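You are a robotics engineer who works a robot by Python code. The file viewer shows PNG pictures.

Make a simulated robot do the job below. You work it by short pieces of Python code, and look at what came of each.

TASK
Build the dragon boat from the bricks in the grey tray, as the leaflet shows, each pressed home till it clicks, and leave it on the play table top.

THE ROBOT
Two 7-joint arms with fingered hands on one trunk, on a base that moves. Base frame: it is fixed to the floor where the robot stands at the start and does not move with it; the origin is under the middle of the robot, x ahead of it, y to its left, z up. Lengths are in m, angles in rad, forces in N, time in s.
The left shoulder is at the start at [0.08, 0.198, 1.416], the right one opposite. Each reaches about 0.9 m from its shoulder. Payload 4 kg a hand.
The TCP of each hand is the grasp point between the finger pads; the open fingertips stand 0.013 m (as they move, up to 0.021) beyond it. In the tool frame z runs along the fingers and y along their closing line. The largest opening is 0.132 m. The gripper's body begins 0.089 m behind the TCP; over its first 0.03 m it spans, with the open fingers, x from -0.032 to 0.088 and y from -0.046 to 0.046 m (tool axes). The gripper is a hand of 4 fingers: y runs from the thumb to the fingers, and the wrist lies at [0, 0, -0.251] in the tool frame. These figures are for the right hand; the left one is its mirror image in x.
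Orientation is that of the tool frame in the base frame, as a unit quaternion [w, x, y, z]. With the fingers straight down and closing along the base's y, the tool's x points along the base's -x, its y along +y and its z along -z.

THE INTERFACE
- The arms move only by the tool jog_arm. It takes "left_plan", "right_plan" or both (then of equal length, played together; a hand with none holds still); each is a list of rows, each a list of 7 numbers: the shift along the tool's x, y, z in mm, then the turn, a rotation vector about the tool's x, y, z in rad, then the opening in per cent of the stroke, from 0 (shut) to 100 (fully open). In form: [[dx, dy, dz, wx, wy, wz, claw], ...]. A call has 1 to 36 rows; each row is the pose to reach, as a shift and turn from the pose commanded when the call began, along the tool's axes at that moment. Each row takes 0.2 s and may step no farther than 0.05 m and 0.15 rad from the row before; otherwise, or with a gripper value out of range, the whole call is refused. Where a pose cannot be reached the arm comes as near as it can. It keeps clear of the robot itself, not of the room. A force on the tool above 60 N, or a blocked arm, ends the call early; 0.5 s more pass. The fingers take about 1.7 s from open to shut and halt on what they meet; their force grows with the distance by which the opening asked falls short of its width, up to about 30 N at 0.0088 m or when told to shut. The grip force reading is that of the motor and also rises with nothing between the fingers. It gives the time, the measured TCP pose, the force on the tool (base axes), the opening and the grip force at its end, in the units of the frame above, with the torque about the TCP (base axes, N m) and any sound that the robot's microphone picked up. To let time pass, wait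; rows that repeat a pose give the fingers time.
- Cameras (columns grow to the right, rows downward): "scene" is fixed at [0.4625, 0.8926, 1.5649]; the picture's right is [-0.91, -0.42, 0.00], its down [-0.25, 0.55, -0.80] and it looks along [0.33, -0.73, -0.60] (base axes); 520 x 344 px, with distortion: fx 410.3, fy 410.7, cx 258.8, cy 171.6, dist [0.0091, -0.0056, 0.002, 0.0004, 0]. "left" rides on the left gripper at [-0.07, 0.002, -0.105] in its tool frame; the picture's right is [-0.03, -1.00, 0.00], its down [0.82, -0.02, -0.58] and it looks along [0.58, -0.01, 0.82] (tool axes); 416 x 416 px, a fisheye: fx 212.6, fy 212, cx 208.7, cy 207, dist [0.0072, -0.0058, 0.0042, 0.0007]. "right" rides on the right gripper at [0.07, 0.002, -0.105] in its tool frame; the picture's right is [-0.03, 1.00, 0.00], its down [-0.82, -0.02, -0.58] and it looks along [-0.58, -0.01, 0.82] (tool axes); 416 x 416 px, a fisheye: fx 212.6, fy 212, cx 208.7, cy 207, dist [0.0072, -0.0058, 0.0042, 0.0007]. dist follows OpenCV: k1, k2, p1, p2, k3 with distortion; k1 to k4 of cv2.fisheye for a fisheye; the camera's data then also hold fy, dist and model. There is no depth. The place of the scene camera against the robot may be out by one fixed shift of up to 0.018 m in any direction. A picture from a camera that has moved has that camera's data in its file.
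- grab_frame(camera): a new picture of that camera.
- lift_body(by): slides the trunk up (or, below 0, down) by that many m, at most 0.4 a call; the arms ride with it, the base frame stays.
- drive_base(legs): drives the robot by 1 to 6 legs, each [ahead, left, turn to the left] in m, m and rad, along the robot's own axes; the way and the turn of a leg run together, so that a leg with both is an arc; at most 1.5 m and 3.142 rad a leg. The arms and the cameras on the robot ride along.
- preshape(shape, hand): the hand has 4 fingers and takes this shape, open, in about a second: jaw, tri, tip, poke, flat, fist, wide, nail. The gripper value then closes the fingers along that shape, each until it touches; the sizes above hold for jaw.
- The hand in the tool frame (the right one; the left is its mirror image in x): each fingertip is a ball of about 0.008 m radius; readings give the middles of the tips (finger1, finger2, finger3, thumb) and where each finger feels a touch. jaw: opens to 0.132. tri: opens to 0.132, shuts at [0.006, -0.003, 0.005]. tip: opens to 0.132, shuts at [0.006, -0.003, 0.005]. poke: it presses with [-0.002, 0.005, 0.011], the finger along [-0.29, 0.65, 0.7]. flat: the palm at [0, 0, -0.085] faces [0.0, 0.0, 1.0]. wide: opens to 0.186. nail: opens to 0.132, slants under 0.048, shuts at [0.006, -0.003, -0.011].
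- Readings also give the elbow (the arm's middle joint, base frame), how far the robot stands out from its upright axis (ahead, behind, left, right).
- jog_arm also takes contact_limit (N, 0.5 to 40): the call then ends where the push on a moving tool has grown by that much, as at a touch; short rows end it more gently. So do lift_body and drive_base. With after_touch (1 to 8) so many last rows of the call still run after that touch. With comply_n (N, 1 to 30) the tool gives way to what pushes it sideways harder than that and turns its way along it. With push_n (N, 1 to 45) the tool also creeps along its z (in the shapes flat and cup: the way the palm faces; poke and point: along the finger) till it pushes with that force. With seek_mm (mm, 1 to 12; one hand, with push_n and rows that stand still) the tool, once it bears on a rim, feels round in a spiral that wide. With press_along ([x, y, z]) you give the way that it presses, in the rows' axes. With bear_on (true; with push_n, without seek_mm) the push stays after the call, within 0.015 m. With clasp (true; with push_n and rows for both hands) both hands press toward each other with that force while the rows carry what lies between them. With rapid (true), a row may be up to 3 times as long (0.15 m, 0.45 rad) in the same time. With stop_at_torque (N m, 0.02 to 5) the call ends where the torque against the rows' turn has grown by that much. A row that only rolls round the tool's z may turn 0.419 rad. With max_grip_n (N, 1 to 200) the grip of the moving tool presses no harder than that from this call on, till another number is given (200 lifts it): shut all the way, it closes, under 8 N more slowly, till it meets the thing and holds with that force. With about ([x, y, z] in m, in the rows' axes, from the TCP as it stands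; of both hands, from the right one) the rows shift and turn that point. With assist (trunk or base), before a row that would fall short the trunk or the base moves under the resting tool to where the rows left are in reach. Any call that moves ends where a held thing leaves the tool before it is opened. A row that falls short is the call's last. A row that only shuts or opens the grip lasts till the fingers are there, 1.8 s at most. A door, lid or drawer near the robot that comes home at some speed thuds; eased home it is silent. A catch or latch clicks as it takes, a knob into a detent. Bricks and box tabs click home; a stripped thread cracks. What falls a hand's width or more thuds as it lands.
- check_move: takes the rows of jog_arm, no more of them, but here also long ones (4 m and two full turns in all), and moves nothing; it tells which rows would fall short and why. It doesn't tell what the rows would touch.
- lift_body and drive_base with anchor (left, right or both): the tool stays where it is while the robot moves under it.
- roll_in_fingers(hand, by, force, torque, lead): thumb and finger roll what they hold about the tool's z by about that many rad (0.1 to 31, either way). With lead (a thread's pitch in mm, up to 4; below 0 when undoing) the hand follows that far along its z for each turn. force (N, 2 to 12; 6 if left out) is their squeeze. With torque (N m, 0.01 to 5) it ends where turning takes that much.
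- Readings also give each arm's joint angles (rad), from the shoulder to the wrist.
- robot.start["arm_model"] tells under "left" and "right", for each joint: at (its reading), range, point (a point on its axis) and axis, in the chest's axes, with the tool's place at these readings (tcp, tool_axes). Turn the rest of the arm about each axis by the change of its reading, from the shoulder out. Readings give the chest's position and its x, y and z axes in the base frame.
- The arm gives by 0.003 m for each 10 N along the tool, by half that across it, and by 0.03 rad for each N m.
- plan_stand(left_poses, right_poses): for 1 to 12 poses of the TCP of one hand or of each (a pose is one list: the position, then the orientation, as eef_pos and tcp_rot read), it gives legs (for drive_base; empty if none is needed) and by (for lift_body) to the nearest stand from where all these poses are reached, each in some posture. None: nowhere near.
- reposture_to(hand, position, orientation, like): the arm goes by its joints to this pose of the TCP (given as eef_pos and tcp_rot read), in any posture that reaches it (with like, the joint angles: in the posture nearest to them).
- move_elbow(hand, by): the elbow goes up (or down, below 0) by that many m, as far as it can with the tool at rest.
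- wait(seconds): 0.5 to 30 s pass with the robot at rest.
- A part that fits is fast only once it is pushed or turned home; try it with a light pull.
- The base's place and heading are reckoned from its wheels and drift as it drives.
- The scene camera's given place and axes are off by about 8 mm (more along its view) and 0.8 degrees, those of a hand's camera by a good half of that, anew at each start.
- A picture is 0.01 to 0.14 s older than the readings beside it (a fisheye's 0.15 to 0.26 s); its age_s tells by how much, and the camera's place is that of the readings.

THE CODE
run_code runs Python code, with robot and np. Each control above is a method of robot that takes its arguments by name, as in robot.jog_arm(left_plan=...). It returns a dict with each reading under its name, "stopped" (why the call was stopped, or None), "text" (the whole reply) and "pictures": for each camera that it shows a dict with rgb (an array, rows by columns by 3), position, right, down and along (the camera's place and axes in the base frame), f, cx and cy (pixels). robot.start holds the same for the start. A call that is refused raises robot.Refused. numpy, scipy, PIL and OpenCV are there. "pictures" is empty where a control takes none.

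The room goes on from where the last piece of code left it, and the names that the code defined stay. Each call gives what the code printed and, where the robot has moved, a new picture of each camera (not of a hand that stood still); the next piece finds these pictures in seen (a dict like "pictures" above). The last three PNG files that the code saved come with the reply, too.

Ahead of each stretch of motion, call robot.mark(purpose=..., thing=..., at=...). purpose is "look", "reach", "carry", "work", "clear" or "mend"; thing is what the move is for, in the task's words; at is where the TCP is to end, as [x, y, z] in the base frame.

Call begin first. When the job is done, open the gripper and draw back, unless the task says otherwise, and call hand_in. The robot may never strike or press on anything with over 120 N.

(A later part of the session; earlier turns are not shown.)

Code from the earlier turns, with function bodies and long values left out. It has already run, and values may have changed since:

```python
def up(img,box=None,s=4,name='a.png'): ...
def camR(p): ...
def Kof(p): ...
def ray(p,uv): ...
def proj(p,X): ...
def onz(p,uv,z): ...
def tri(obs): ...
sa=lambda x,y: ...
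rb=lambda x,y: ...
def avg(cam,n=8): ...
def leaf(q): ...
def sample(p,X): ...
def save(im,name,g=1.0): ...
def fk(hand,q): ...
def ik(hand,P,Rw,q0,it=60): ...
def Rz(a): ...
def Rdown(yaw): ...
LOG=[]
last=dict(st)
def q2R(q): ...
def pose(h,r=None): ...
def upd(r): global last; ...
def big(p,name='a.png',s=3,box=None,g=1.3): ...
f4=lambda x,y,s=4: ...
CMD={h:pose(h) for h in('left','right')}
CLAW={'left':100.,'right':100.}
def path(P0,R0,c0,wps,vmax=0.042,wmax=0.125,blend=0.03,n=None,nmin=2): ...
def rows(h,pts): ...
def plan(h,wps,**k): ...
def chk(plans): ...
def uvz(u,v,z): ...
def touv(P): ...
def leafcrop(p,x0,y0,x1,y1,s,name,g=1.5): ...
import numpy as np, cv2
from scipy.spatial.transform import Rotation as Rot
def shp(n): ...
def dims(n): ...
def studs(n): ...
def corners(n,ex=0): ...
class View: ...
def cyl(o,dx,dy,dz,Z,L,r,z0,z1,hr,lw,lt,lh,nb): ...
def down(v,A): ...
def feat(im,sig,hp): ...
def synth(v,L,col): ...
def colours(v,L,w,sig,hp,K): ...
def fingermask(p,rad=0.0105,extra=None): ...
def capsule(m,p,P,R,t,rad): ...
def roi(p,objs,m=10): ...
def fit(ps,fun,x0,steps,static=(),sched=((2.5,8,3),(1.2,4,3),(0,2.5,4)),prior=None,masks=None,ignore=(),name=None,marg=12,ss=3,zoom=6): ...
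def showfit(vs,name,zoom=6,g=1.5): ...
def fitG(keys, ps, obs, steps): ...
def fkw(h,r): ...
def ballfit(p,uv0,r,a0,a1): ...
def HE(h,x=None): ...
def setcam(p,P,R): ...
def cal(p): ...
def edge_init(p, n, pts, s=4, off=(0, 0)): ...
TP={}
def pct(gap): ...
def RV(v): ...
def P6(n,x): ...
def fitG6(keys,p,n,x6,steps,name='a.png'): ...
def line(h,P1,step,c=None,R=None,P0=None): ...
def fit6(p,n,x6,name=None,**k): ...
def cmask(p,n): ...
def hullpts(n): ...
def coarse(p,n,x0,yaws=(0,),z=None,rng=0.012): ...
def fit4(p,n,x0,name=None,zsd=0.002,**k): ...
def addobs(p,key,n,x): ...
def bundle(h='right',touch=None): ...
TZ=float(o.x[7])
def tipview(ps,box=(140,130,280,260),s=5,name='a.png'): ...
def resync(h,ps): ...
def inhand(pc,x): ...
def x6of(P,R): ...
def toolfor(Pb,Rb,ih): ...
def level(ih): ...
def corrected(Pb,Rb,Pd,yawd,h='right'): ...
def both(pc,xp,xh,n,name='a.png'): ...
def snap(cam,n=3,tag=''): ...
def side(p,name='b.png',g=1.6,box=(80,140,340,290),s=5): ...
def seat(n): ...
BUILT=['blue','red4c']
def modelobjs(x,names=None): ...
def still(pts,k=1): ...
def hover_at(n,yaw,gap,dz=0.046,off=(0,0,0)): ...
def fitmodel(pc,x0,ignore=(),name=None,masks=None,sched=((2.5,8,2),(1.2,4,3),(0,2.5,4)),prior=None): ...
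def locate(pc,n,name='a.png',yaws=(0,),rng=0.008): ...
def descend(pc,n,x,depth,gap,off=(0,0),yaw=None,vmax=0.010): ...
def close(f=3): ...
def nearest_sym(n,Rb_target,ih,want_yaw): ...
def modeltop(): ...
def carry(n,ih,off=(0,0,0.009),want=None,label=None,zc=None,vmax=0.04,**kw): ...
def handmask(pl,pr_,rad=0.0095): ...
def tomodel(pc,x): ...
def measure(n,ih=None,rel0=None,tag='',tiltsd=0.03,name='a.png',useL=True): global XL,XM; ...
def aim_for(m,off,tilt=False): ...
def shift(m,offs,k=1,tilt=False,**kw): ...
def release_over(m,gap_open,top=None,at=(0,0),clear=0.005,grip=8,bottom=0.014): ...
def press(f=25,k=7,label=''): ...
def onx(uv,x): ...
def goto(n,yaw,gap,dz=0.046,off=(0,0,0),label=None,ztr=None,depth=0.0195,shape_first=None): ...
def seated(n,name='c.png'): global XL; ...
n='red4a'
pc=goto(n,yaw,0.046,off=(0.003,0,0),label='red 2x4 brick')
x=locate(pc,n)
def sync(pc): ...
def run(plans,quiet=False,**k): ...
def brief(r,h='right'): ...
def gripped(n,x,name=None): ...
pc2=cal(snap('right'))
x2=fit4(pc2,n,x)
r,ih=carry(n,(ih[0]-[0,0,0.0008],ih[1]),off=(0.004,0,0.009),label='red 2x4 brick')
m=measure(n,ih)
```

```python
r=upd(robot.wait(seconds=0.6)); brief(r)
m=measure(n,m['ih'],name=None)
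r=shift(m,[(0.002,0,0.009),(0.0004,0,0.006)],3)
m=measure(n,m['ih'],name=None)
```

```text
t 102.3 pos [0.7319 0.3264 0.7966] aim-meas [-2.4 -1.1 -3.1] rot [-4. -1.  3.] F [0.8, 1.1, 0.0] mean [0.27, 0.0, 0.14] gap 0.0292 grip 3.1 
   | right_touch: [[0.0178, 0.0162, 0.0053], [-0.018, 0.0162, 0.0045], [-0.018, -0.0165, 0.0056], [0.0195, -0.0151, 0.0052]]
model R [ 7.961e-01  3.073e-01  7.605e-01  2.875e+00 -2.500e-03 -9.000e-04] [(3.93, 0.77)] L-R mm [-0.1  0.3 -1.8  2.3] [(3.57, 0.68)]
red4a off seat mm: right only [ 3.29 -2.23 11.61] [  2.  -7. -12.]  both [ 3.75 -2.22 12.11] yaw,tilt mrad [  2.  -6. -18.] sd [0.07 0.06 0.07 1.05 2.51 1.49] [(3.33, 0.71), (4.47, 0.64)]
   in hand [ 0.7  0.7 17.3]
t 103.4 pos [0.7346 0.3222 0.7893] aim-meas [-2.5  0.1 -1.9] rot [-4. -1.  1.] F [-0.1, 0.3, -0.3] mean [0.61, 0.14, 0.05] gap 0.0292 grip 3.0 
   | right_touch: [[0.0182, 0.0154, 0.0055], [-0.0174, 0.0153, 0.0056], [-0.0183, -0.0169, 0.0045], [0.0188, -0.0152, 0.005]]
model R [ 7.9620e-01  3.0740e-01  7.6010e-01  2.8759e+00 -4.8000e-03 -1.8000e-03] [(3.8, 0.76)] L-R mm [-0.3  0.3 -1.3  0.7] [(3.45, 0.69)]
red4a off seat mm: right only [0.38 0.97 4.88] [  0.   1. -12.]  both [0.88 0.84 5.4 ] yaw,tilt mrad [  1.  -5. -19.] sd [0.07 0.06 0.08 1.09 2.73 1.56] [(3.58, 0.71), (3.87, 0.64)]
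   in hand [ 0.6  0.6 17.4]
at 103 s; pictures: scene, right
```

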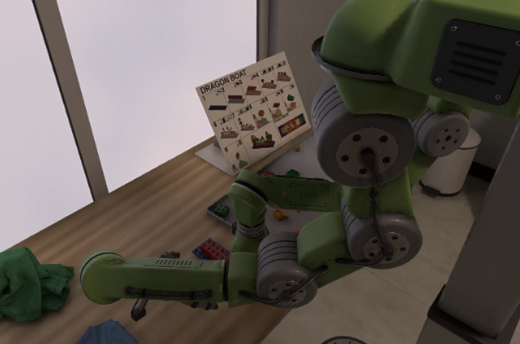

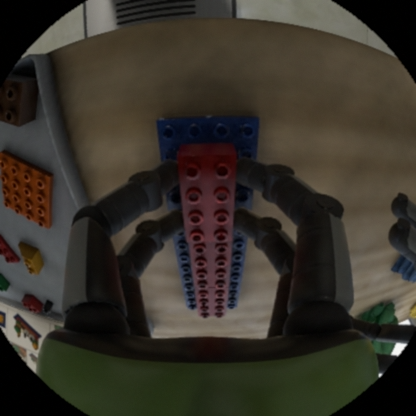

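```python
def err(m):
    e=m['rel'][:3]-seat(m['n']); a,b,h=dims(m['n']); return e,(0 if shp(m['n'])[3]=='r' else abs(m['rel'][3])*max(a,b))
def seatit(m,bias=(0,0),rest=0.0039,deep=0.0023,maxit=4,tol=0.0009,**mk):
    n=m['n']
    for it in range(maxit):
        e,ey=err(m); lat=max(abs(e[0]-bias[0]),abs(e[1]-bias[1]),ey)
        if e[2]<rest and lat<0.0008: print('=> on its studs'); return m,True
        k=0.2; tx,ty=bias[0]+k*(e[0]-bias[0]),bias[1]+k*(e[1]-bias[1])
        if lat>tol:
            offs=[(tx,ty,0.0053)]
            if e[2]>0.008: offs=[((e[0]+tx)/2,ty,(e[2]+0.0053)/2)]+offs
            if e[2]<0.0046: offs=[(e[0],e[1],0.0058)]+offs
            shift(m,offs,3)
        else:
            shift(m,[(tx,ty,min(e[2],0.0048)),(tx,ty,0.0035),(tx,ty,deep)],2)
        m=measure(n,m['ih'],name=None,**mk)
    e,ey=err(m); ok=e[2]<rest and max(abs(e[0]),abs(e[1]),ey)<0.0008
    return m,ok
m,ok=seatit(m,bias=(0.0001,0)); print(ok)
```

```text
t 104.5 pos [0.7352 0.3228 0.7867] aim-meas [-2.3 -0.1 -2.4] rot [-4. -1.  0.] F [-1.4, -0.7, 5.9] mean [-1.03, -0.98, 4.99] gap 0.0276 grip 3.1 
   | right_touch: [[0.018, 0.017, 0.0049], [-0.0181, 0.0155, 0.0055], [-0.0173, -0.0155, 0.0048], [0.0191, -0.0151, 0.0051]]
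model R [ 7.9680e-01  3.0830e-01  7.5950e-01  2.8751e+00 -3.6000e-03 -1.5000e-03] [(3.95, 0.76)] L-R mm [-0.9 -0.8 -0.8  2.1] [(3.68, 0.69)]
red4a off seat mm: right only [-0.27  0.94  3.95] [ 5. -6.  5.]  both [-0.09  0.91  4.14] yaw,tilt mrad [ 5. -7.  2.] sd [0.08 0.07 0.09 1.1  2.95 1.71] [(3.82, 0.7), (3.49, 0.55)]
   in hand [ 0.3  0.5 17.1]
t 105.6 pos [0.7351 0.3229 0.7871] aim-meas [-2.1  0.6 -1.6] rot [-4. -1. -5.] F [-0.1, 0.4, 2.3] mean [-0.26, -0.62, 2.27] gap 0.0276 grip 2.7 
   | right_touch: [[0.0182, 0.0165, 0.0056], [-0.0177, 0.016, 0.0044], [-0.018, -0.0159, 0.004], [0.0188, -0.0144, 0.0058]]
model R [ 7.9680e-01  3.0830e-01  7.5990e-01  2.8751e+00 -2.6000e-03 -1.8000e-03] [(3.8, 0.75)] L-R mm [-0.7 -0.7 -1.2  3.8] [(3.22, 0.69)]
red4a off seat mm: right only [-0.26  0.82  4.03] [  3. -10.   3.]  both [-0.24  0.8   4.06] yaw,tilt mrad [  3. -11.   2.] sd [0.07 0.07 0.08 1.13 2.87 1.55] [(3.59, 0.7), (3.07, 0.55)]
   in hand [ 0.1  0.5 17.2]
t 106.7 pos [0.7349 0.3245 0.7863] aim-meas [-2.  -0.3 -2.6] rot [-2. -2.  2.] F [-1.5, -1.2, 6.0] mean [-0.61, -1.33, 4.91] gap 0.028 grip 3.1 
   | right_touch: [[0.0177, 0.0166, 0.0045], [-0.0184, 0.0153, 0.0049], [-0.0179, -0.0155, 0.0051], [0.0189, -0.0159, 0.0047]]
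model R [ 7.9660e-01  3.0790e-01  7.5970e-01  2.8679e+00 -2.1000e-03 -2.4000e-03] [(3.85, 0.76)] L-R mm [-0.5  0.1 -1.2  3.7] [(3.61, 0.68)]
red4a off seat mm: right only [-0.44  0.06  3.38] [-0.  5.  1.]  both [-0.38  0.04  3.45] yaw,tilt mrad [-0.  4.  0.] sd [0.08 0.07 0.09 1.1  3.11 1.8 ] [(3.63, 0.7), (3.67, 0.4)]
   in hand [ 0.1  0.3 16.8]
=> on its studs
True
at 107 s; pictures: scene
```

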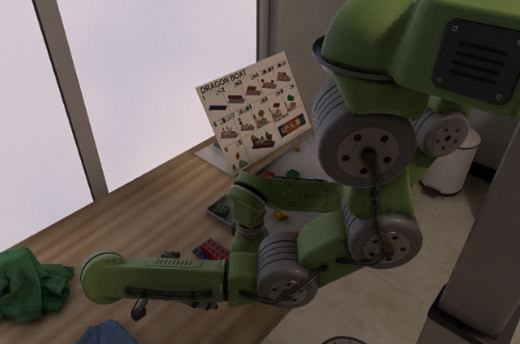

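```python
def release_over(m,gap_open,top=None,at=(0,0),clear=0.005,grip=8,bottom=0.014,label=None):
    """open, rise over the part, shut the tips there"""
    n=m['n']; P0,R0=CMD['right']; t=m['ih'][0]; z=np.array([0,0,1.])
    F=last.get('right_mean force',last['right_force'])[2]; P0=P0+z*max(0,F-0.5)*4.5e-4
    top=dims(n)[2]+(0.0044 if studs(n) else 0) if top is None else top
    up=top-t[2]+bottom+clear; sh=R0@np.array([t[0]-at[0],t[1]-at[1],0]); go=pct(gap_open)
    robot.mark(purpose='work',thing=label or n,at=list(map(float,P0+z*(up-0.008)+sh)))
    pts=[(P0,R0,CLAW['right']),(P0+z*0.0005,R0,pct(gap_open-0.006)),(P0+z*0.001,R0,go),(P0+z*0.003,R0,go),(P0+z*up*0.55+sh*0.3,R0,go),(P0+z*up+sh,R0,go),(P0+z*(up+0.001)+sh,R0,go*0.5),(P0+z*up+sh,R0,0),(P0+z*up+sh,R0,0)]
    if F<2: pts=pts[1:]
    return run({'right':pts},max_grip_n=grip)
def heard(r): return str(r.get('heard',''))
r=release_over(m,0.042,label='red 2x4 brick')
m2=measure(n,rel0=m['rel'],name=None); e,ey=err(m2)
if max(abs(e[0]),abs(e[1]))<0.001:
    r=press(32,8,'red 2x4 brick')
side(snap('left'))
```

```text
t 109.8 pos [0.7343 0.3238 0.8128] aim-meas [-1.5  0.7 -1.3] rot [-2. -2.  2.] F [-0.2, 0.4, -0.4] mean None gap 0.0098 grip 0.0 
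model R [ 7.9620e-01  3.0810e-01  7.6020e-01  2.8667e+00 -5.9000e-03 -1.7000e-03] [(3.5, 0.78)] L-R mm [-0.4 -0.  -1.5  6. ] [(3.49, 0.71)]
red4a off seat mm: right only [-0.49  0.19  3.48] [-3. 11.  9.]  both [-0.25  0.06  3.59] yaw,tilt mrad [0. 8. 3.] sd [0.06 0.09 0.06 1.69 3.88 2.32] [(2.75, 0.62), (2.81, 0.59)]
   in hand [-0.5  1.4 43.1]
t 111.6 pos [0.7359 0.3257 0.8044] aim-meas [-3.1 -1.2  7.1] rot [-11.  -5.   2.] F [-1.4, -6.0, 32.3] mean [-1.86, -3.2, 20.44] gap 0.0 grip 8.4 
   | right_touch: [-, -, -, [0.0209, -0.0032, 0.0099]]
   | heard: click
at 112 s; pictures: scene, right, b.png
```

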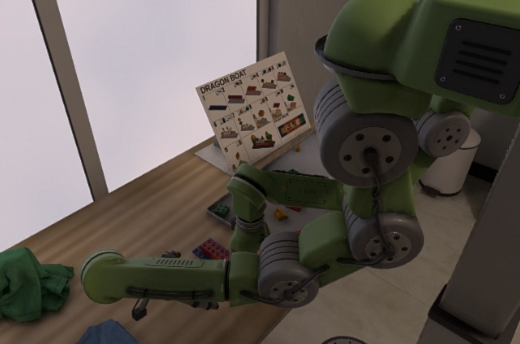

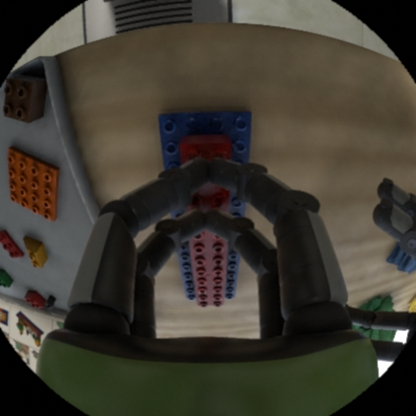

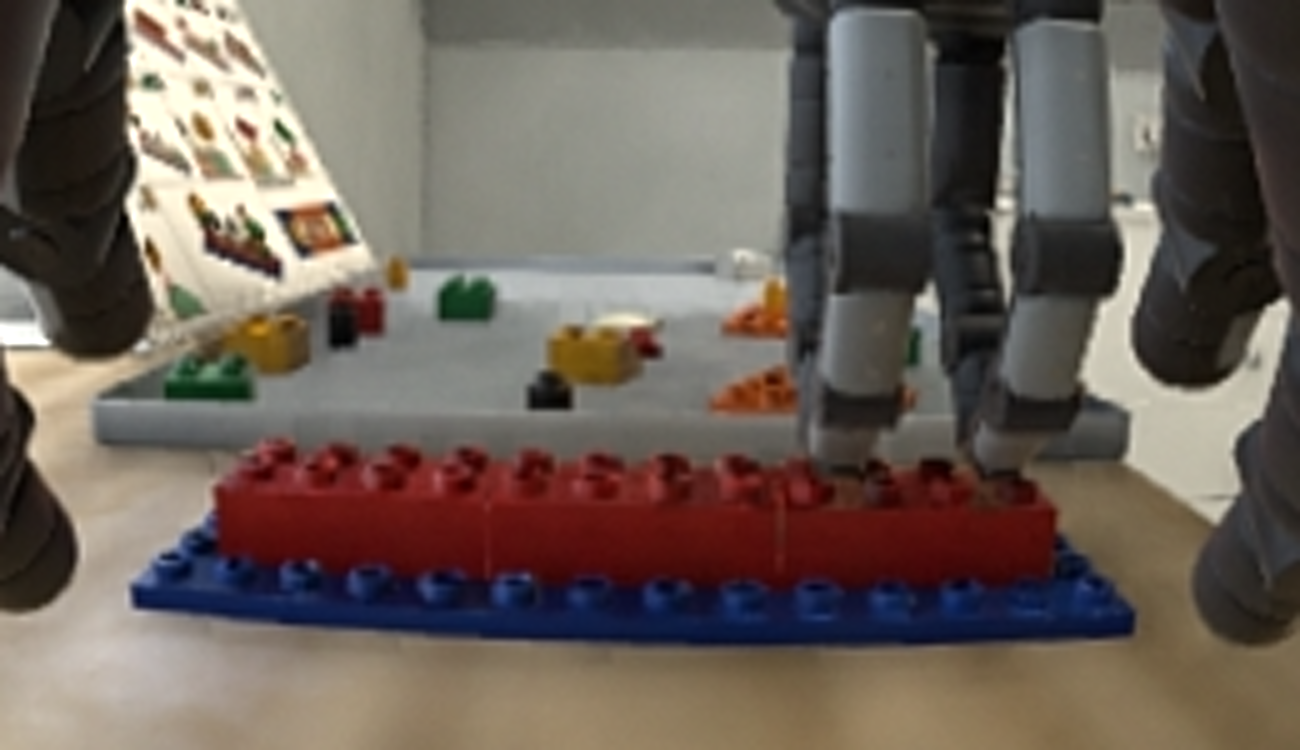

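```python
BUILT.append('red4a')
CMD['right']=(CMD['right'][0]+[0.001,0,0.0012],CMD['right'][1])
n='or1'; TP[n][2]=TZ
pc=goto(n,TP[n][3],0.076,dz=0.042,label='orange 4x4 plate',depth=0.0145)
seated('red4a',None); x=locate(pc,n); TP[n]=x
for k in ('yr2','gslope','tile'):
    TP[k][:2]=TP[k][:2]; 
print((inhand(pc,x)[0]*1000).round(1))
```

```text
t 115.7 pos [ 0.6184 -0.0252  0.8035] aim-meas [-3.1  0.8  1.3] rot [-3.  1.  5.] F [0.1, 0.0, 0.4] mean [0.66, -0.06, -0.18] gap 0.0753 grip 0.0 
red4a side check: along 0.11 mm, up 0.07 mm, pitch 8 mrad [(2.99, 0.6)] [(3.5, 0.69)] model moved [ 0.1 -0.9 -0.8  1.8]
or1 [ 0.6195 -0.0293  0.7635  1.0073] [0.02 0.02 0.06 0.57] [(2.93, 0.73)]
[ 4.  -2.6 39. ]
at 116 s; pictures: scene, right, a.png
```

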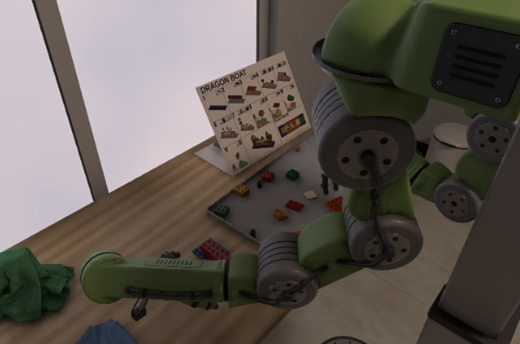

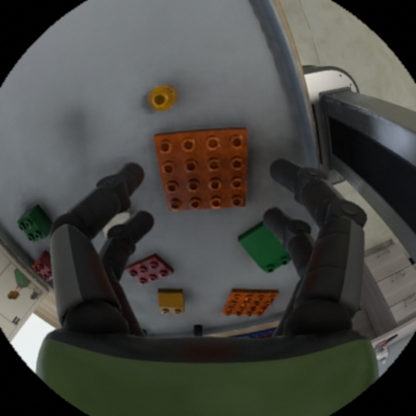

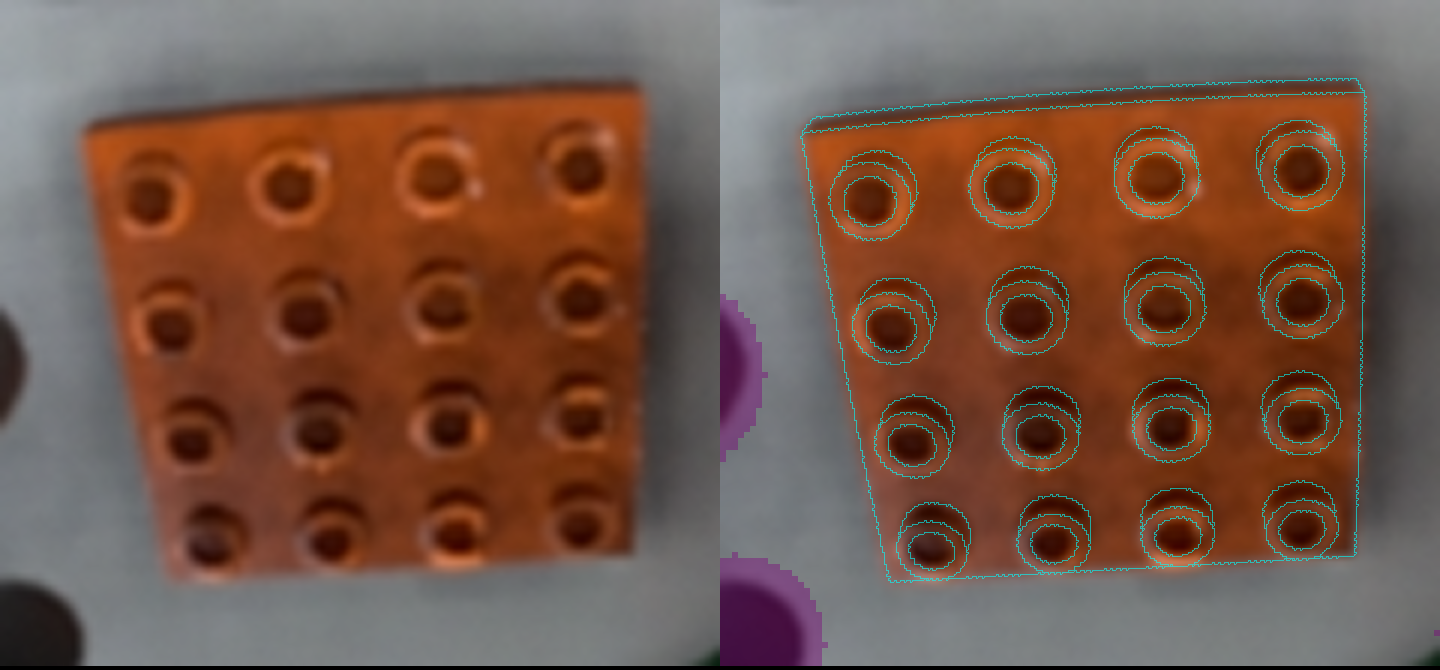

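```python
CMD['right']=(CMD['right'][0]+[0.0022,-0.0003,-0.0005],CMD['right'][1])
def descend(pc,n,x,depth,gap,off=(0,0),yaw=None,vmax=0.010,k=1):
    """down so that the part's bottom centre lies at (off, depth) in the tool frame"""
    Pm,Rm=pc['tool']; P0,R0=CMD['right']
    ym=np.arctan2(-Rm[1,0],-Rm[0,0]); yaw=x[3] if yaw is None else yaw
    per=np.pi/2 if shp(n)[0]==shp(n)[1] and shp(n)[3]!='s' else np.pi
    dy=0 if shp(n)[3]=='r' else (yaw-ym+per/2)%per-per/2
    Rn=Rz(dy)@R0; Rmn=Rz(dy)@Rm
    Pn=np.array([x[0],x[1],(x[2]+TZ)/2])-Rmn@np.array([off[0],off[1],depth])+(P0-Pm)*0.7
    pr=plan('right',[(np.r_[Pn[:2],P0[2]-0.008],Rn,pct(gap)),(Pn,Rn,pct(gap))],vmax=vmax,blend=0.006)
    return run({'right':still(pr,k)})
r=descend(pc,n,x,0.015,0.072,k=3,vmax=0.008)
pc2=cal(snap('right')); x2=fit4(pc2,n,x); print((inhand(pc2,x2)[0]*1000).round(1))
```

```text
t 116.4 pos [ 0.6184 -0.0251  0.8035] aim-meas [ -0.4  -4.3 -24.1] rot [-2. -1. 38.] F [0.4, 0.5, 0.1] mean None gap 0.0551 grip 6.7 STOPPED stopped in row 2 (right hand): the arm was blocked (arm near the robot's body); the commanded pose is now the measured one
   | stops so far: 1
   | stopped in row 2 (right hand): the arm was blocked (arm near the robot's body); the commanded pose is now the measured one
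or1 [ 0.6194 -0.0297  0.7639  1.007 ] [0.02 0.02 0.06 0.56] [(2.86, 0.76)]
[ 4.3 -2.9 39.1]
at 117 s; pictures: scene, right
```

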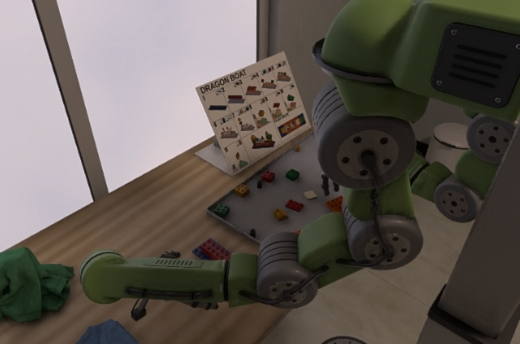

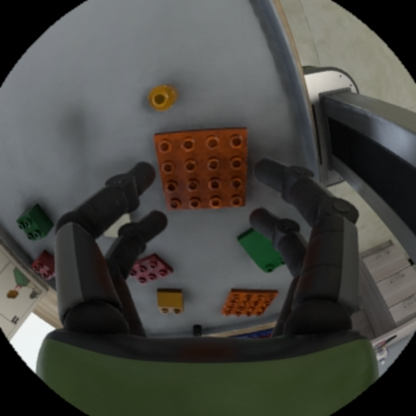

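```python
print(r['text'])
CMD['right']=pose('right'); CMD['right']=(CMD['right'][0],Rdown(0.968))
for dy in (0,0.04):
    pr=plan('right',[(np.array([x2[0],x2[1],0.778]),Rdown(0.968+dy),pct(0.072))],vmax=0.008)
    print(robot.check_move(right_plan=rows('right',pr))['text'])
for rr in LOG[-30:]: print(rr['clock'],rr['right_joint angles'],rr['right_elbow'],rr['chest position'][2],rr['right_finger_gap'])
```

```text
clock: 116.4
left_eef_pos: [0.8283, 0.4223, 0.8299]
left_tcp_rot: [-0.304, -0.56, 0.735, -0.232]
left_force: [-0.2, -0.9, -0.5]
left_moment: [-0.01, -0.02, 0.0]
left_finger_gap: 0.1318
left_finger_force: 0.0
left_shape: jaw
left_fingertips: [[-0.0187, 0.0742, 0.0051], [0.0178, 0.0737, 0.0048], [0.0177, -0.0744, 0.0057], [-0.0181, -0.0743, 0.0048]]
left_joint angles: [0.681, -0.33, 0.991, 0.932, 2.56, 2.81, -1.756]
left_elbow: [0.5957, 0.4707, 1.0391]
right_eef_pos: [0.6184, -0.0251, 0.8035]
right_tcp_rot: [0.0, -0.468, 0.884, 0.001]
right_force: [0.4, 0.5, 0.1]
right_moment: [0.02, 0.0, 0.02]
right_finger_gap: 0.0551
right_finger_force: 6.7
right_shape: jaw
right_fingertips: [[0.0178, 0.0324, 0.0034], [-0.0178, 0.033, 0.0036], [-0.0185, -0.033, 0.0043], [0.0181, -0.0357, 0.0042]]
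right_joint angles: [0.136, -0.717, 0.635, 1.916, 2.29, 2.32, -0.658]
right_elbow: [0.3382, 0.093, 1.0102]
right joints allow a turn about the tool's z of: [3.665, -0.349]
trunk travel left (down, up): [-0.716, 0.124]
robot x, y, heading: [0.393, 0.2665, -0.266]
stands out: [0.462, 0.275, 0.501, 0.318]
chest position: [0.3954, 0.2721, 1.3067]
chest axes: [[0.9647, -0.2634, -0.0009], [0.2634, 0.9647, -0.0004], [0.001, 0.0002, 1.0]]
stops so far: 1
stopped in row 2 (right hand): the arm was blocked (arm near the robot's body); the commanded pose is now the measured one
every row is in reach
right fingertips at the last pose, as now bent (base frame): [[0.574, -0.02, 0.771], [0.594, 0.01, 0.772], [0.665, -0.038, 0.771], [0.645, -0.068, 0.77]]
every row is in reach
right fingertips at the last pose, as now bent (base frame): [[0.574, -0.022, 0.771], [0.593, 0.009, 0.772], [0.666, -0.037, 0.771], [0.647, -0.067, 0.77]]
57.9 [0.543, -0.321, 0.696, 1.447, 2.302, 2.299, -1.578] [0.446, 0.0286, 1.001] 1.3021 0.0247
59.4 [0.543, -0.342, 0.75, 1.452, 2.255, 2.367, -1.627] [0.4486, 0.0296, 1.0056] 1.3022 0.0251
64.8 [-0.845, 0.325, 0.049, 1.442, 2.309, 2.288, 1.59] [0.542, 0.1385, 1.0093] 1.3094 0.0252
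66.3 [-0.848, 0.328, 0.037, 1.429, 2.33, 2.253, 1.614] [0.5453, 0.1391, 1.0078] 1.3094 0.0252
67.4 [-0.848, 0.326, 0.033, 1.428, 2.337, 2.243, 1.62] [0.5456, 0.1376, 1.0088] 1.3094 0.0255
68.5 [-0.848, 0.321, 0.042, 1.438, 2.321, 2.267, 1.606] [0.5456, 0.1376, 1.0088] 1.3094 0.0416
72.8 [0.312, 0.113, 0.401, 1.333, 2.272, 2.34, -0.276] [0.5292, -0.0127, 1.012] 1.3083 0.0484
74.2 [0.3, 0.15, 0.321, 1.292, 2.363, 2.201, -0.195] [0.5306, -0.0084, 1.0097] 1.3083 0.0414
75.5 [0.3, 0.15, 0.325, 1.293, 2.358, 2.208, -0.199] [0.5335, -0.0144, 1.0123] 1.3083 0.019
80.1 [-0.747, 0.469, 0.061, 1.206, 2.391, 2.152, 1.552] [0.5899, 0.1495, 1.0332] 1.31 0.0199
81.0 [-0.75, 0.449, 0.065, 1.225, 2.391, 2.154, 1.553] [0.5843, 0.1446, 1.0306] 1.31 0.0199
81.9 [-0.754, 0.457, 0.058, 1.213, 2.398, 2.143, 1.573] [0.586, 0.1455, 1.03] 1.31 0.0199
82.8 [-0.754, 0.454, 0.058, 1.213, 2.4, 2.138, 1.567] [0.586, 0.1455, 1.03] 1.31 0.0199
85.9 [-0.756, 0.445, 0.096, 1.241, 2.344, 2.231, 1.511] [0.5879, 0.1488, 1.0338] 1.31 0.0086
87.6 [-0.756, 0.461, 0.079, 1.218, 2.377, 2.183, 1.538] [0.588, 0.1497, 1.0339] 1.3096 0.0
88.8 [-0.754, 0.466, 0.073, 1.211, 2.386, 2.171, 1.543] [0.588, 0.1497, 1.0339] 1.3095 0.0
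93.5 [0.494, 0.559, 0.07, 1.079, 2.423, 2.107, 1.337] [0.5749, -0.0898, 1.0531] 1.3091 0.0449
94.9 [0.487, 0.569, 0.03, 1.042, 2.482, 2.007, 1.396] [0.5767, -0.0896, 1.0498] 1.3099 0.0415
95.4 [0.489, 0.571, 0.028, 1.038, 2.482, 2.004, 1.4] [0.5742, -0.0899, 1.0539] 1.309 0.0413
96.6 [0.487, 0.574, 0.028, 1.037, 2.48, 2.004, 1.4] [0.5777, -0.0877, 1.0481] 1.3104 0.0267
101.7 [-0.974, 0.14, 0.161, 1.566, 2.257, 2.372, 1.649] [0.5013, 0.1266, 0.9919] 1.3097 0.0292
102.3 [-0.974, 0.14, 0.161, 1.566, 2.257, 2.372, 1.649] [0.5038, 0.129, 0.9921] 1.3097 0.0292
103.4 [-0.963, 0.14, 0.147, 1.559, 2.279, 2.337, 1.663] [0.5014, 0.1287, 0.9917] 1.3097 0.0292
104.5 [-0.962, 0.145, 0.141, 1.553, 2.29, 2.323, 1.672] [0.5019, 0.1264, 0.9926] 1.3095 0.0276
105.6 [-0.962, 0.143, 0.143, 1.555, 2.286, 2.328, 1.669] [0.5019, 0.1264, 0.9926] 1.3094 0.0276
106.7 [-0.965, 0.152, 0.138, 1.546, 2.292, 2.318, 1.686] [0.5023, 0.1248, 0.9952] 1.3096 0.028
109.8 [-0.965, 0.127, 0.206, 1.58, 2.189, 2.464, 1.581] [0.5025, 0.1258, 0.9948] 1.3092 0.0098
111.6 [-0.96, 0.147, 0.175, 1.56, 2.246, 2.396, 1.63] [0.5065, 0.1305, 0.9994] 1.3107 0.0
115.7 [0.138, -0.717, 0.634, 1.916, 2.292, 2.318, -0.654] [0.3385, 0.0931, 1.0105] 1.3067 0.0753
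116.4 [0.136, -0.717, 0.635, 1.916, 2.29, 2.32, -0.658] [0.3382, 0.093, 1.0102] 1.3067 0.0551
at 117 s; pictures: scene
```

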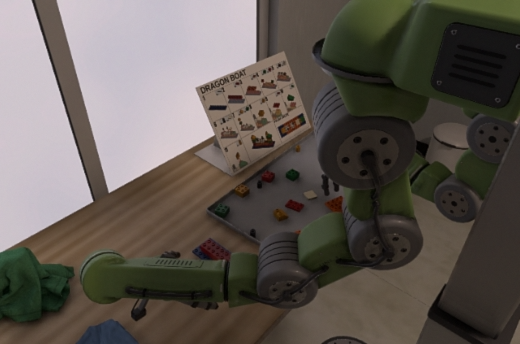

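```python
robot.mark(purpose='mend',thing='orange 4x4 plate',at=list(map(float,pose('right')[0])))
r=upd(robot.drive_base(legs=[[-0.04,0,0]],anchor='both')); print(r['text'])
```

```text
clock: 118.5
left_eef_pos: [0.8302, 0.421, 0.8289]
left_tcp_rot: [-0.305, -0.56, 0.735, -0.232]
left_force: [0.1, 0.1, 0.9]
left_moment: [0.02, 0.0, -0.03]
left_finger_gap: 0.1318
left_finger_force: 0.0
left_shape: jaw
left_fingertips: [[-0.0187, 0.0742, 0.0051], [0.0178, 0.0737, 0.0048], [0.0177, -0.0744, 0.0057], [-0.0181, -0.0743, 0.0048]]
left_joint angles: [0.62, -0.15, 0.833, 0.925, 2.665, 2.724, -1.614]
left_elbow: [0.5889, 0.4884, 1.0327]
right_eef_pos: [0.62, -0.0254, 0.8014]
right_tcp_rot: [-0.001, -0.468, 0.884, 0.002]
right_force: [0.3, 0.0, -0.9]
right_moment: [0.0, -0.03, 0.04]
right_finger_gap: 0.0721
right_finger_force: 0.0
right_shape: jaw
right_fingertips: [[0.0173, 0.0442, 0.005], [-0.018, 0.0442, 0.0061], [-0.0183, -0.044, 0.0048], [0.018, -0.044, 0.0052]]
right_joint angles: [0.115, -0.595, 0.66, 1.792, 2.26, 2.363, -0.668]
right_elbow: [0.3362, 0.0858, 0.9996]
trunk travel left (down, up): [-0.716, 0.124]
robot x, y, heading: [0.3585, 0.2813, -0.265]
stands out: [0.503, 0.275, 0.502, 0.319]
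chest position: [0.3582, 0.2806, 1.3059]
chest axes: [[0.9647, -0.2635, -0.002], [0.2635, 0.9647, -0.0004], [0.0021, -0.0001, 1.0]]
stops so far: 1
at 119 s; pictures: scene
```

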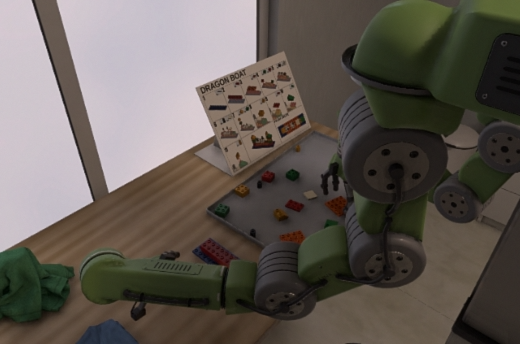

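```python
CMD['right']=(pose('right')[0],Rdown(0.972)); CLAW['right']=pct(0.072); CMD['left']=pose('left')
pc=cal(snap('right')); x=locate(pc,n,None); sync(pc); print((inhand(pc,x)[0]*1000).round(1))
robot.mark(purpose='reach',thing='orange 4x4 plate',at=[float(x[0]),float(x[1]),TZ+0.015])
r=descend(pc,n,x,0.015,0.072,k=3,vmax=0.008)
pc2=cal(snap('right')); x2=fit4(pc2,n,x); print((inhand(pc2,x2)[0]*1000).round(1), r['right_fingertips'])
```

```text
or1 [ 0.6207 -0.0303  0.7619  1.0089] [0.02 0.02 0.06 0.53] [(2.6, 0.76)]
[ 4.2 -3.1 39.2]
t 120.4 pos [ 0.6193 -0.031   0.7781] aim-meas [ 1.4  0.6 -0.8] rot [0. 0. 3.] F [-1.4, -0.7, 1.0] mean [0.04, -0.16, 0.85] gap 0.0717 grip 0.1 
   | stops so far: 1
or1 [ 0.6198 -0.0301  0.763   1.0077] [0.02 0.02 0.05 0.52] [(3.1, 0.72)]
[ 0.2  0.5 15.2] [[0.0173, 0.0442, 0.005], [-0.0176, 0.0436, 0.0049], [-0.0183, -0.044, 0.0048], [0.018, -0.044, 0.0052]]
at 120 s; pictures: scene, right
```

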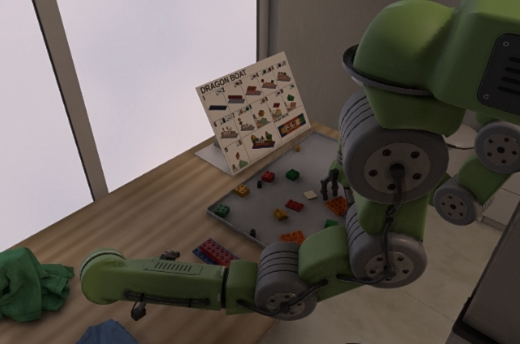

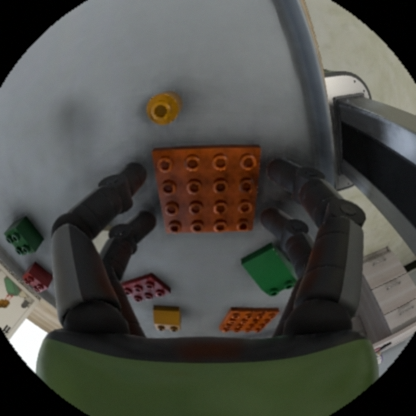

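```python
P,R=CMD['right']
r=run({'right':[(P,R,pct(0.072))]*2+[(P,R,pct(0.057))]*4},max_grip_n=2.5,push_n=2.5); print(r['right_fingertips'])
pc3=cal(snap('right')); x3=fit6(pc3,n,np.r_[x2,0,0]); print((inhand(pc3,x3)[0]*1000).round(1))
tipview([pc2,pc3],box=(120,135,300,255),s=4)
```

```text
t 122.5 pos [ 0.6192 -0.0305  0.7782] aim-meas [ 1.5  0.1 -0.9] rot [0. 0. 3.] F [-0.3, 0.8, 2.3] mean [-0.04, -0.07, 2.12] gap 0.0548 grip 1.2 
   | right_touch: [[0.018, 0.0318, 0.0076], [-0.0189, 0.0319, 0.0091], [-0.018, -0.0326, 0.0089], [0.0171, -0.0315, 0.0087]]
   | stops so far: 1
[[0.0176, 0.0353, 0.0052], [-0.0186, 0.0354, 0.005], [-0.0181, -0.0349, 0.005], [0.0172, -0.0346, 0.0053]]
or1 [ 0.6192 -0.0294  0.7624  1.0045  0.0028 -0.0146] [0.03 0.04 0.06 0.71 1.36 1.42] [(2.76, 0.74)]
[ 0.3  0.3 15.7]
at 122 s; pictures: scene, right, a.png
```

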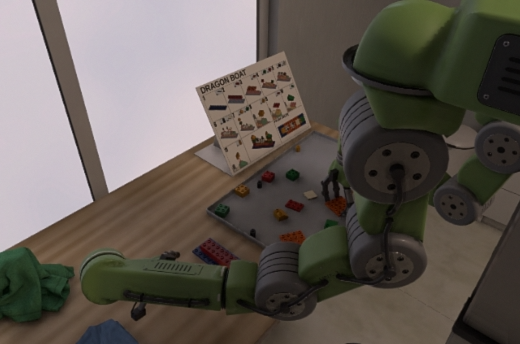

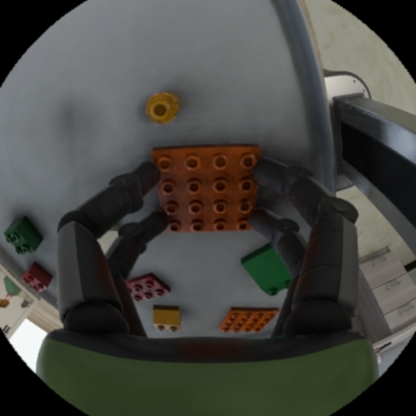

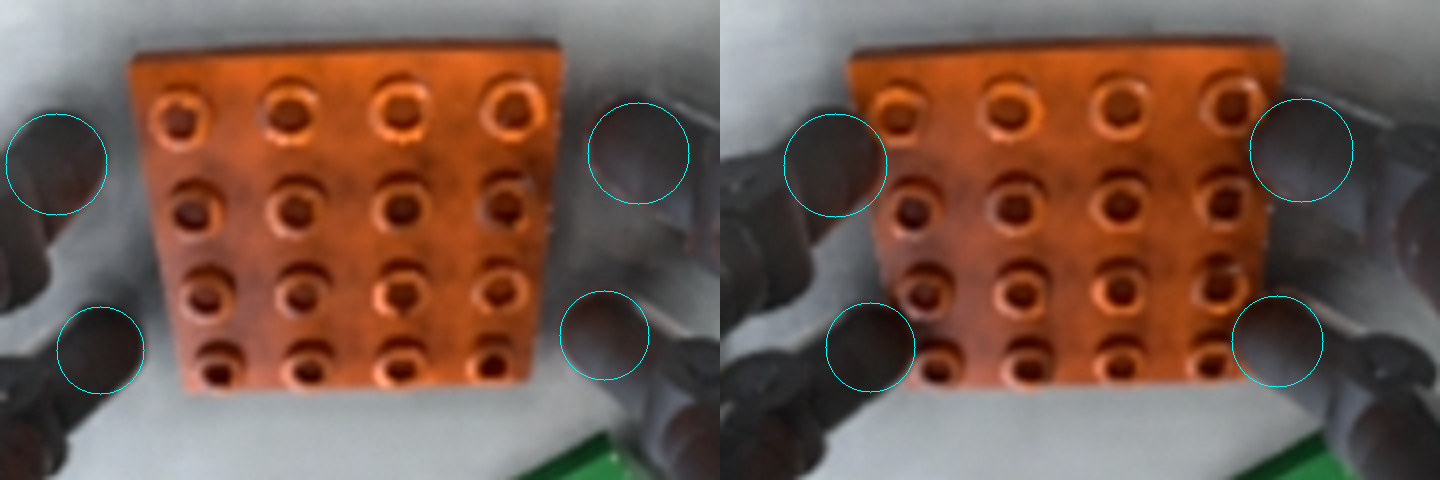

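```python
robot.mark(purpose='carry',thing='orange 4x4 plate',at=list(map(float,uvz(0.668,0.197,0.80))))
P,R=CMD['right']; c_=CLAW['right']
r=run({'right':still(plan('right',[(P+[0,0,0.009],R,c_)],vmax=0.003),2)}); print(r['right_fingertips'])
pc4=cal(snap('right')); 
for dz in (0,0.007):
    x4=fit6(pc4,n,x3+[0,0,dz,0,0,0]); print((inhand(pc4,x4)[0]*1000).round(1))
tipview([pc3,pc4],box=(120,135,300,255),s=4)
```

```text
t 124.0 pos [ 0.6206 -0.0309  0.7849] aim-meas [0.1 0.5 2.3] rot [-3. -4.  1.] F [0.0, -0.2, 0.5] mean None gap 0.0572 grip 0.1 STOPPED stopped in row 6 (right hand): the held thing left the tool; the commanded pose is now the measured one
   | stops so far: 1
   | stopped in row 6 (right hand): the held thing left the tool; the commanded pose is now the measured one
[[0.0178, 0.0358, 0.0052], [-0.0174, 0.0359, 0.0055], [-0.0184, -0.0357, 0.0051], [0.0179, -0.0371, 0.0063]]
or1 [ 0.62   -0.0303  0.7622  1.0036  0.0041 -0.0121] [0.03 0.03 0.05 0.67 1.35 1.43] [(2.58, 0.73)]
[ 0.6  0.8 23.2]
or1 [ 0.6199 -0.0304  0.7624  1.0037  0.002  -0.0095] [0.03 0.03 0.06 0.7  1.38 1.53] [(2.61, 0.73)]
[ 0.8  0.8 23.1]
at 124 s; pictures: scene, right, a.png
```

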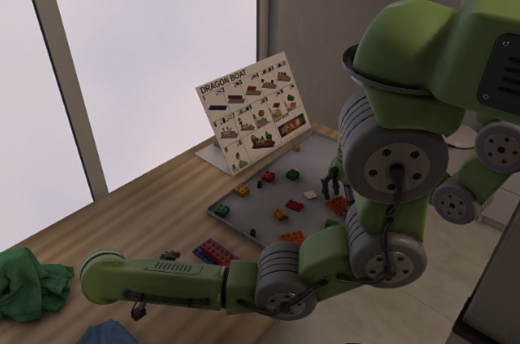

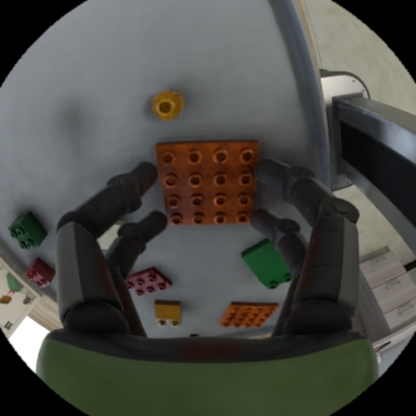

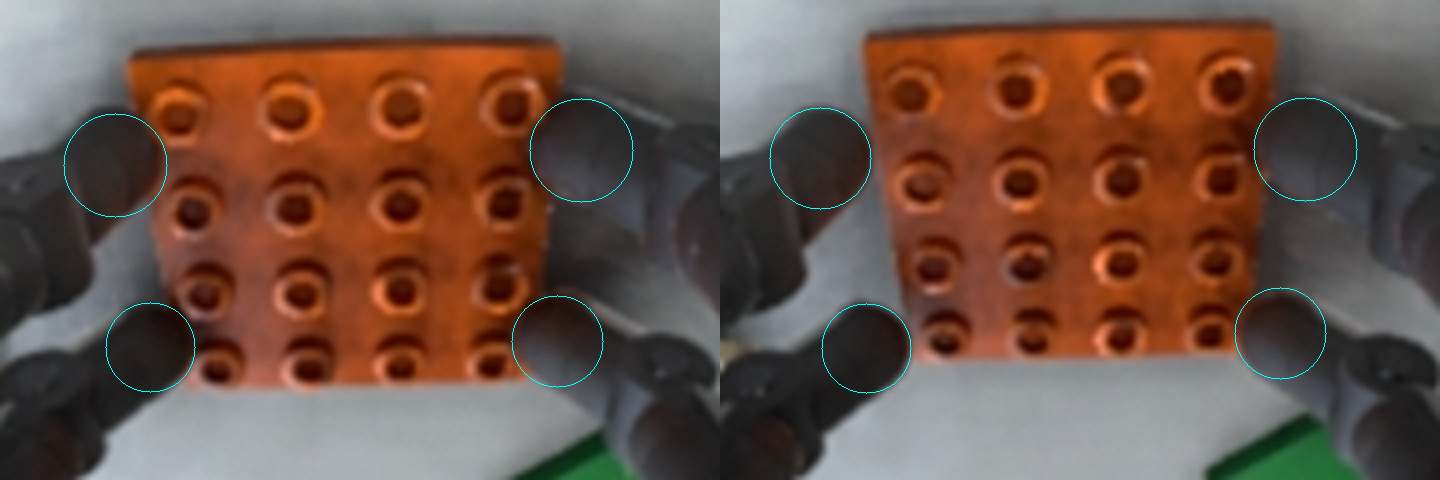

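```python
robot.mark(purpose='mend',thing='orange 4x4 plate',at=[float(x4[0]),float(x4[1]),TZ+0.018])
CMD['right']=(pc4['tool'][0].copy(),CMD['right'][1]); P0,R0=CMD['right']; t=inhand(pc4,x4)[0]
Pn=P0+R0@(t-np.array([0.008,0,0.0177])); g=pct(0.066)
r=run({'right':[(P0+[0,0,0.001],R0,g),((P0+Pn)/2+[0,0,0.002],R0,g),(Pn+[0,0,0.001],R0,g),(Pn,R0,g),(Pn,R0,g),(Pn,R0,g)]})
pc2=cal(snap('right')); x2=fit4(pc2,n,x4); print((inhand(pc2,x2)[0]*1000).round(1), r['right_fingertips'])
```

```text
t 125.3 pos [ 0.6235 -0.0242  0.7791] aim-meas [0.8 0.5 1. ] rot [-1. -3.  5.] F [-0.5, 0.2, -0.6] mean [0.12, -0.53, 0.07] gap 0.0648 grip 0.1 
   | stops so far: 1
or1 [ 0.6206 -0.03    0.7631  1.0053] [0.02 0.02 0.05 0.48] [(2.76, 0.73)]
[ 7.7 -0.2 16.6] [[0.0187, 0.0413, 0.0051], [-0.0181, 0.0409, 0.0046], [-0.0185, -0.0403, 0.0051], [0.0183, -0.0396, 0.0045]]
at 125 s; pictures: scene, right
```

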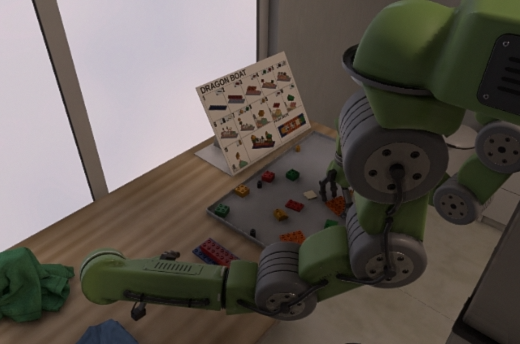

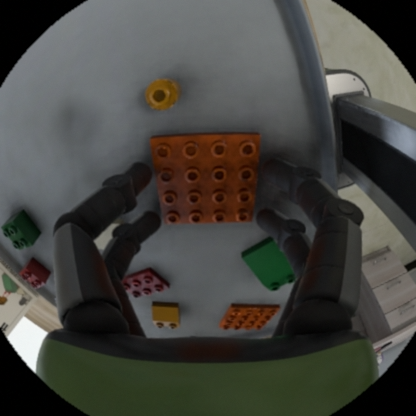

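```python
P,R=CMD['right']; P=P+[0,0,0.0008]; g=pct(0.052)
r=run({'right':[(P,R,g)]*3},max_grip_n=2.5); print(r['right_fingertips'])
pc3=cal(snap('right')); x3=fit6(pc3,n,np.r_[x2,0,0]); print((inhand(pc3,x3)[0]*1000).round(1))
r=run({'right':still(plan('right',[(P+[0,0,0.007],R,g)],vmax=0.003),2)}); print(r['right_fingertips'])
pc4=cal(snap('right')); 
for dz in (0,0.006):
    x4=fit6(pc4,n,x3+[0,0,dz,0,0,0]); print((inhand(pc4,x4)[0]*1000).round(1))
tipview([pc3,pc4],box=(120,125,300,255),s=4)
```

```text
t 126.5 pos [ 0.6228 -0.0246  0.7815] aim-meas [ 1.5  0.9 -0.6] rot [-3. -4.  5.] F [-0.3, 1.3, 2.5] mean [-1.11, 0.46, 2.55] gap 0.0543 grip 2.0 
   | right_touch: [[0.0184, 0.0308, 0.01], [-0.0171, 0.0317, 0.0104], [-0.0184, -0.0299, 0.0097], [0.0188, -0.0299, 0.0104]]
   | stops so far: 1
[[0.0181, 0.0351, 0.0048], [-0.0174, 0.035, 0.0054], [-0.0184, -0.0351, 0.0055], [0.0184, -0.0351, 0.0044]]
or1 [ 0.6197 -0.0298  0.7633  0.9975  0.0044 -0.0142] [0.03 0.03 0.06 0.66 1.39 1.55] [(2.7, 0.72)]
[ 7.1  0.4 18.2]
t 128.1 pos [ 0.623  -0.0249  0.787 ] aim-meas [1.3 1.2 0.9] rot [-3. -4.  5.] F [-0.1, -0.3, 0.3] mean [-0.86, 0.3, 0.12] gap 0.0522 grip 0.2 STOPPED stopped in row 6 (right hand): the held thing left the tool; the commanded pose is now the measured one
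   | stops so far: 1
   | stopped in row 6 (right hand): the held thing left the tool; the commanded pose is now the measured one
[[0.0182, 0.0345, 0.0056], [-0.0175, 0.0344, 0.0056], [-0.0181, -0.0349, 0.0061], [0.0176, -0.0344, 0.0058]]
or1 [ 0.6203 -0.0296  0.7623  1.0029  0.0015 -0.0141] [0.02 0.03 0.05 0.62 1.36 1.45] [(2.61, 0.73)]
[ 6.6  0.3 24.4]
or1 [ 0.6203 -0.0295  0.7623  1.0027  0.0011 -0.0146] [0.02 0.03 0.05 0.62 1.38 1.43] [(2.61, 0.73)]
[ 6.6  0.3 24.4]
at 128 s; pictures: scene, right, a.png
```

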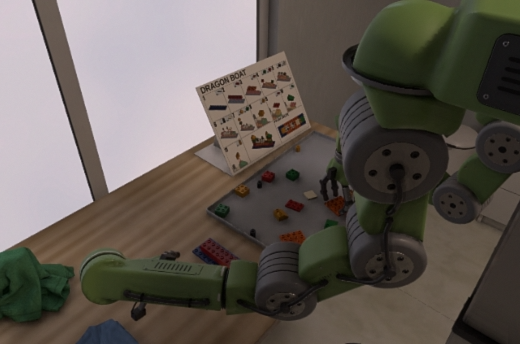

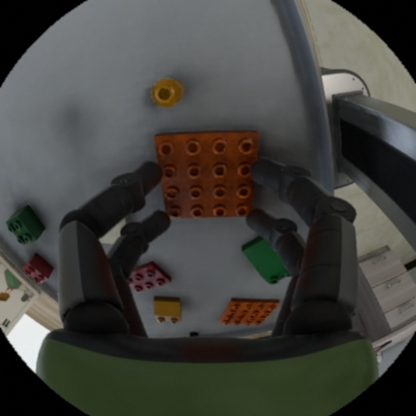

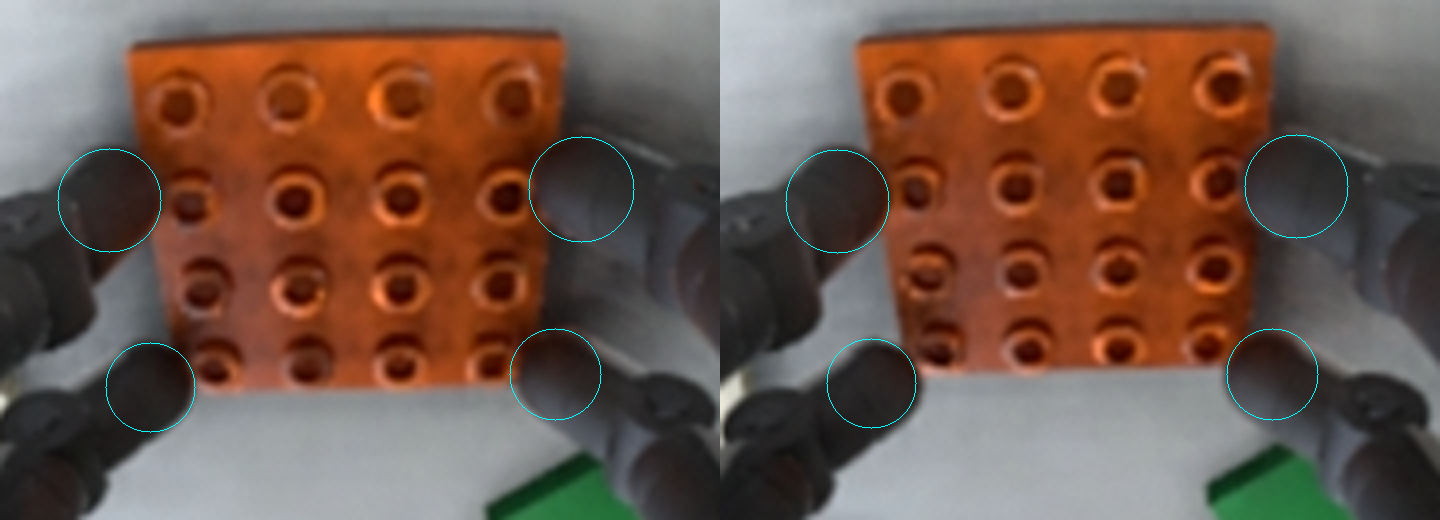

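```python
CMD['right']=(pc4['tool'][0].copy(),CMD['right'][1]); P0,R0=CMD['right']; t=inhand(pc4,x4)[0]
Pn=P0+R0@(t-np.array([0.0,0,0.0158])); g=pct(0.068)
r=run({'right':[(P0+[0,0,0.001],R0,g),((P0+Pn)/2+[0,0,0.003],R0,g),(Pn+[0,0,0.002],R0,g),(Pn,R0,g),(Pn,R0,g),(Pn,R0,g)]})
pc2=cal(snap('right')); x2=fit4(pc2,n,x4); t=inhand(pc2,x2)[0]; print((t*1000).round(1))
P,R=CMD['right']; P=P-[0,0,t[2]-0.0150]; g=pct(0.044)
r=run({'right':[(P,R,pct(0.062)),(P,R,pct(0.056)),(P,R,pct(0.050)),(P,R,g),(P,R,g)]},max_grip_n=4.5); print(r['right_fingertips'])
pc3=cal(snap('right')); x3=fit6(pc3,n,np.r_[x2,0,0]); print((inhand(pc3,x3)[0]*1000).round(1))
tipview([pc2,pc3],box=(120,125,300,255),s=4)
```

```text
t 129.6 pos [ 0.6205 -0.0301  0.7803] aim-meas [-0.1  0.5 -2.2] rot [-1. -3.  5.] F [-0.1, 0.0, 0.8] mean [0.29, 0.17, 1.17] gap 0.0669 grip 0.1 
   | stops so far: 1
or1 [ 0.6206 -0.0296  0.7645  1.0071] [0.02 0.03 0.05 0.54] [(2.86, 0.69)]
[-0.   0.3 14.9]
t 131.3 pos [ 0.6218 -0.0307  0.7812] aim-meas [-1.4  1.1 -3.1] rot [7. 4. 1.] F [1.1, 0.5, 8.2] mean [0.32, 0.73, 5.36] gap 0.0486 grip 4.6 
   | right_touch: [[0.0159, 0.0315, 0.0135], [-0.0225, 0.0309, 0.0128], [-0.0148, -0.0319, 0.0127], [0.019, -0.0312, 0.0109]]
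   | stops so far: 1
[[0.0176, 0.0309, 0.0052], [-0.0186, 0.0314, 0.0042], [-0.0178, -0.0327, 0.0049], [0.0179, -0.0301, 0.004]]
or1 [ 6.2310e-01 -3.0500e-02  7.6300e-01  1.0159e+00  4.0000e-04 -1.1700e-02] [0.03 0.03 0.06 0.72 1.46 1.55] [(2.53, 0.76)]
[ 0.1 -0.4 17.8]
at 131 s; pictures: scene, right, a.png
```

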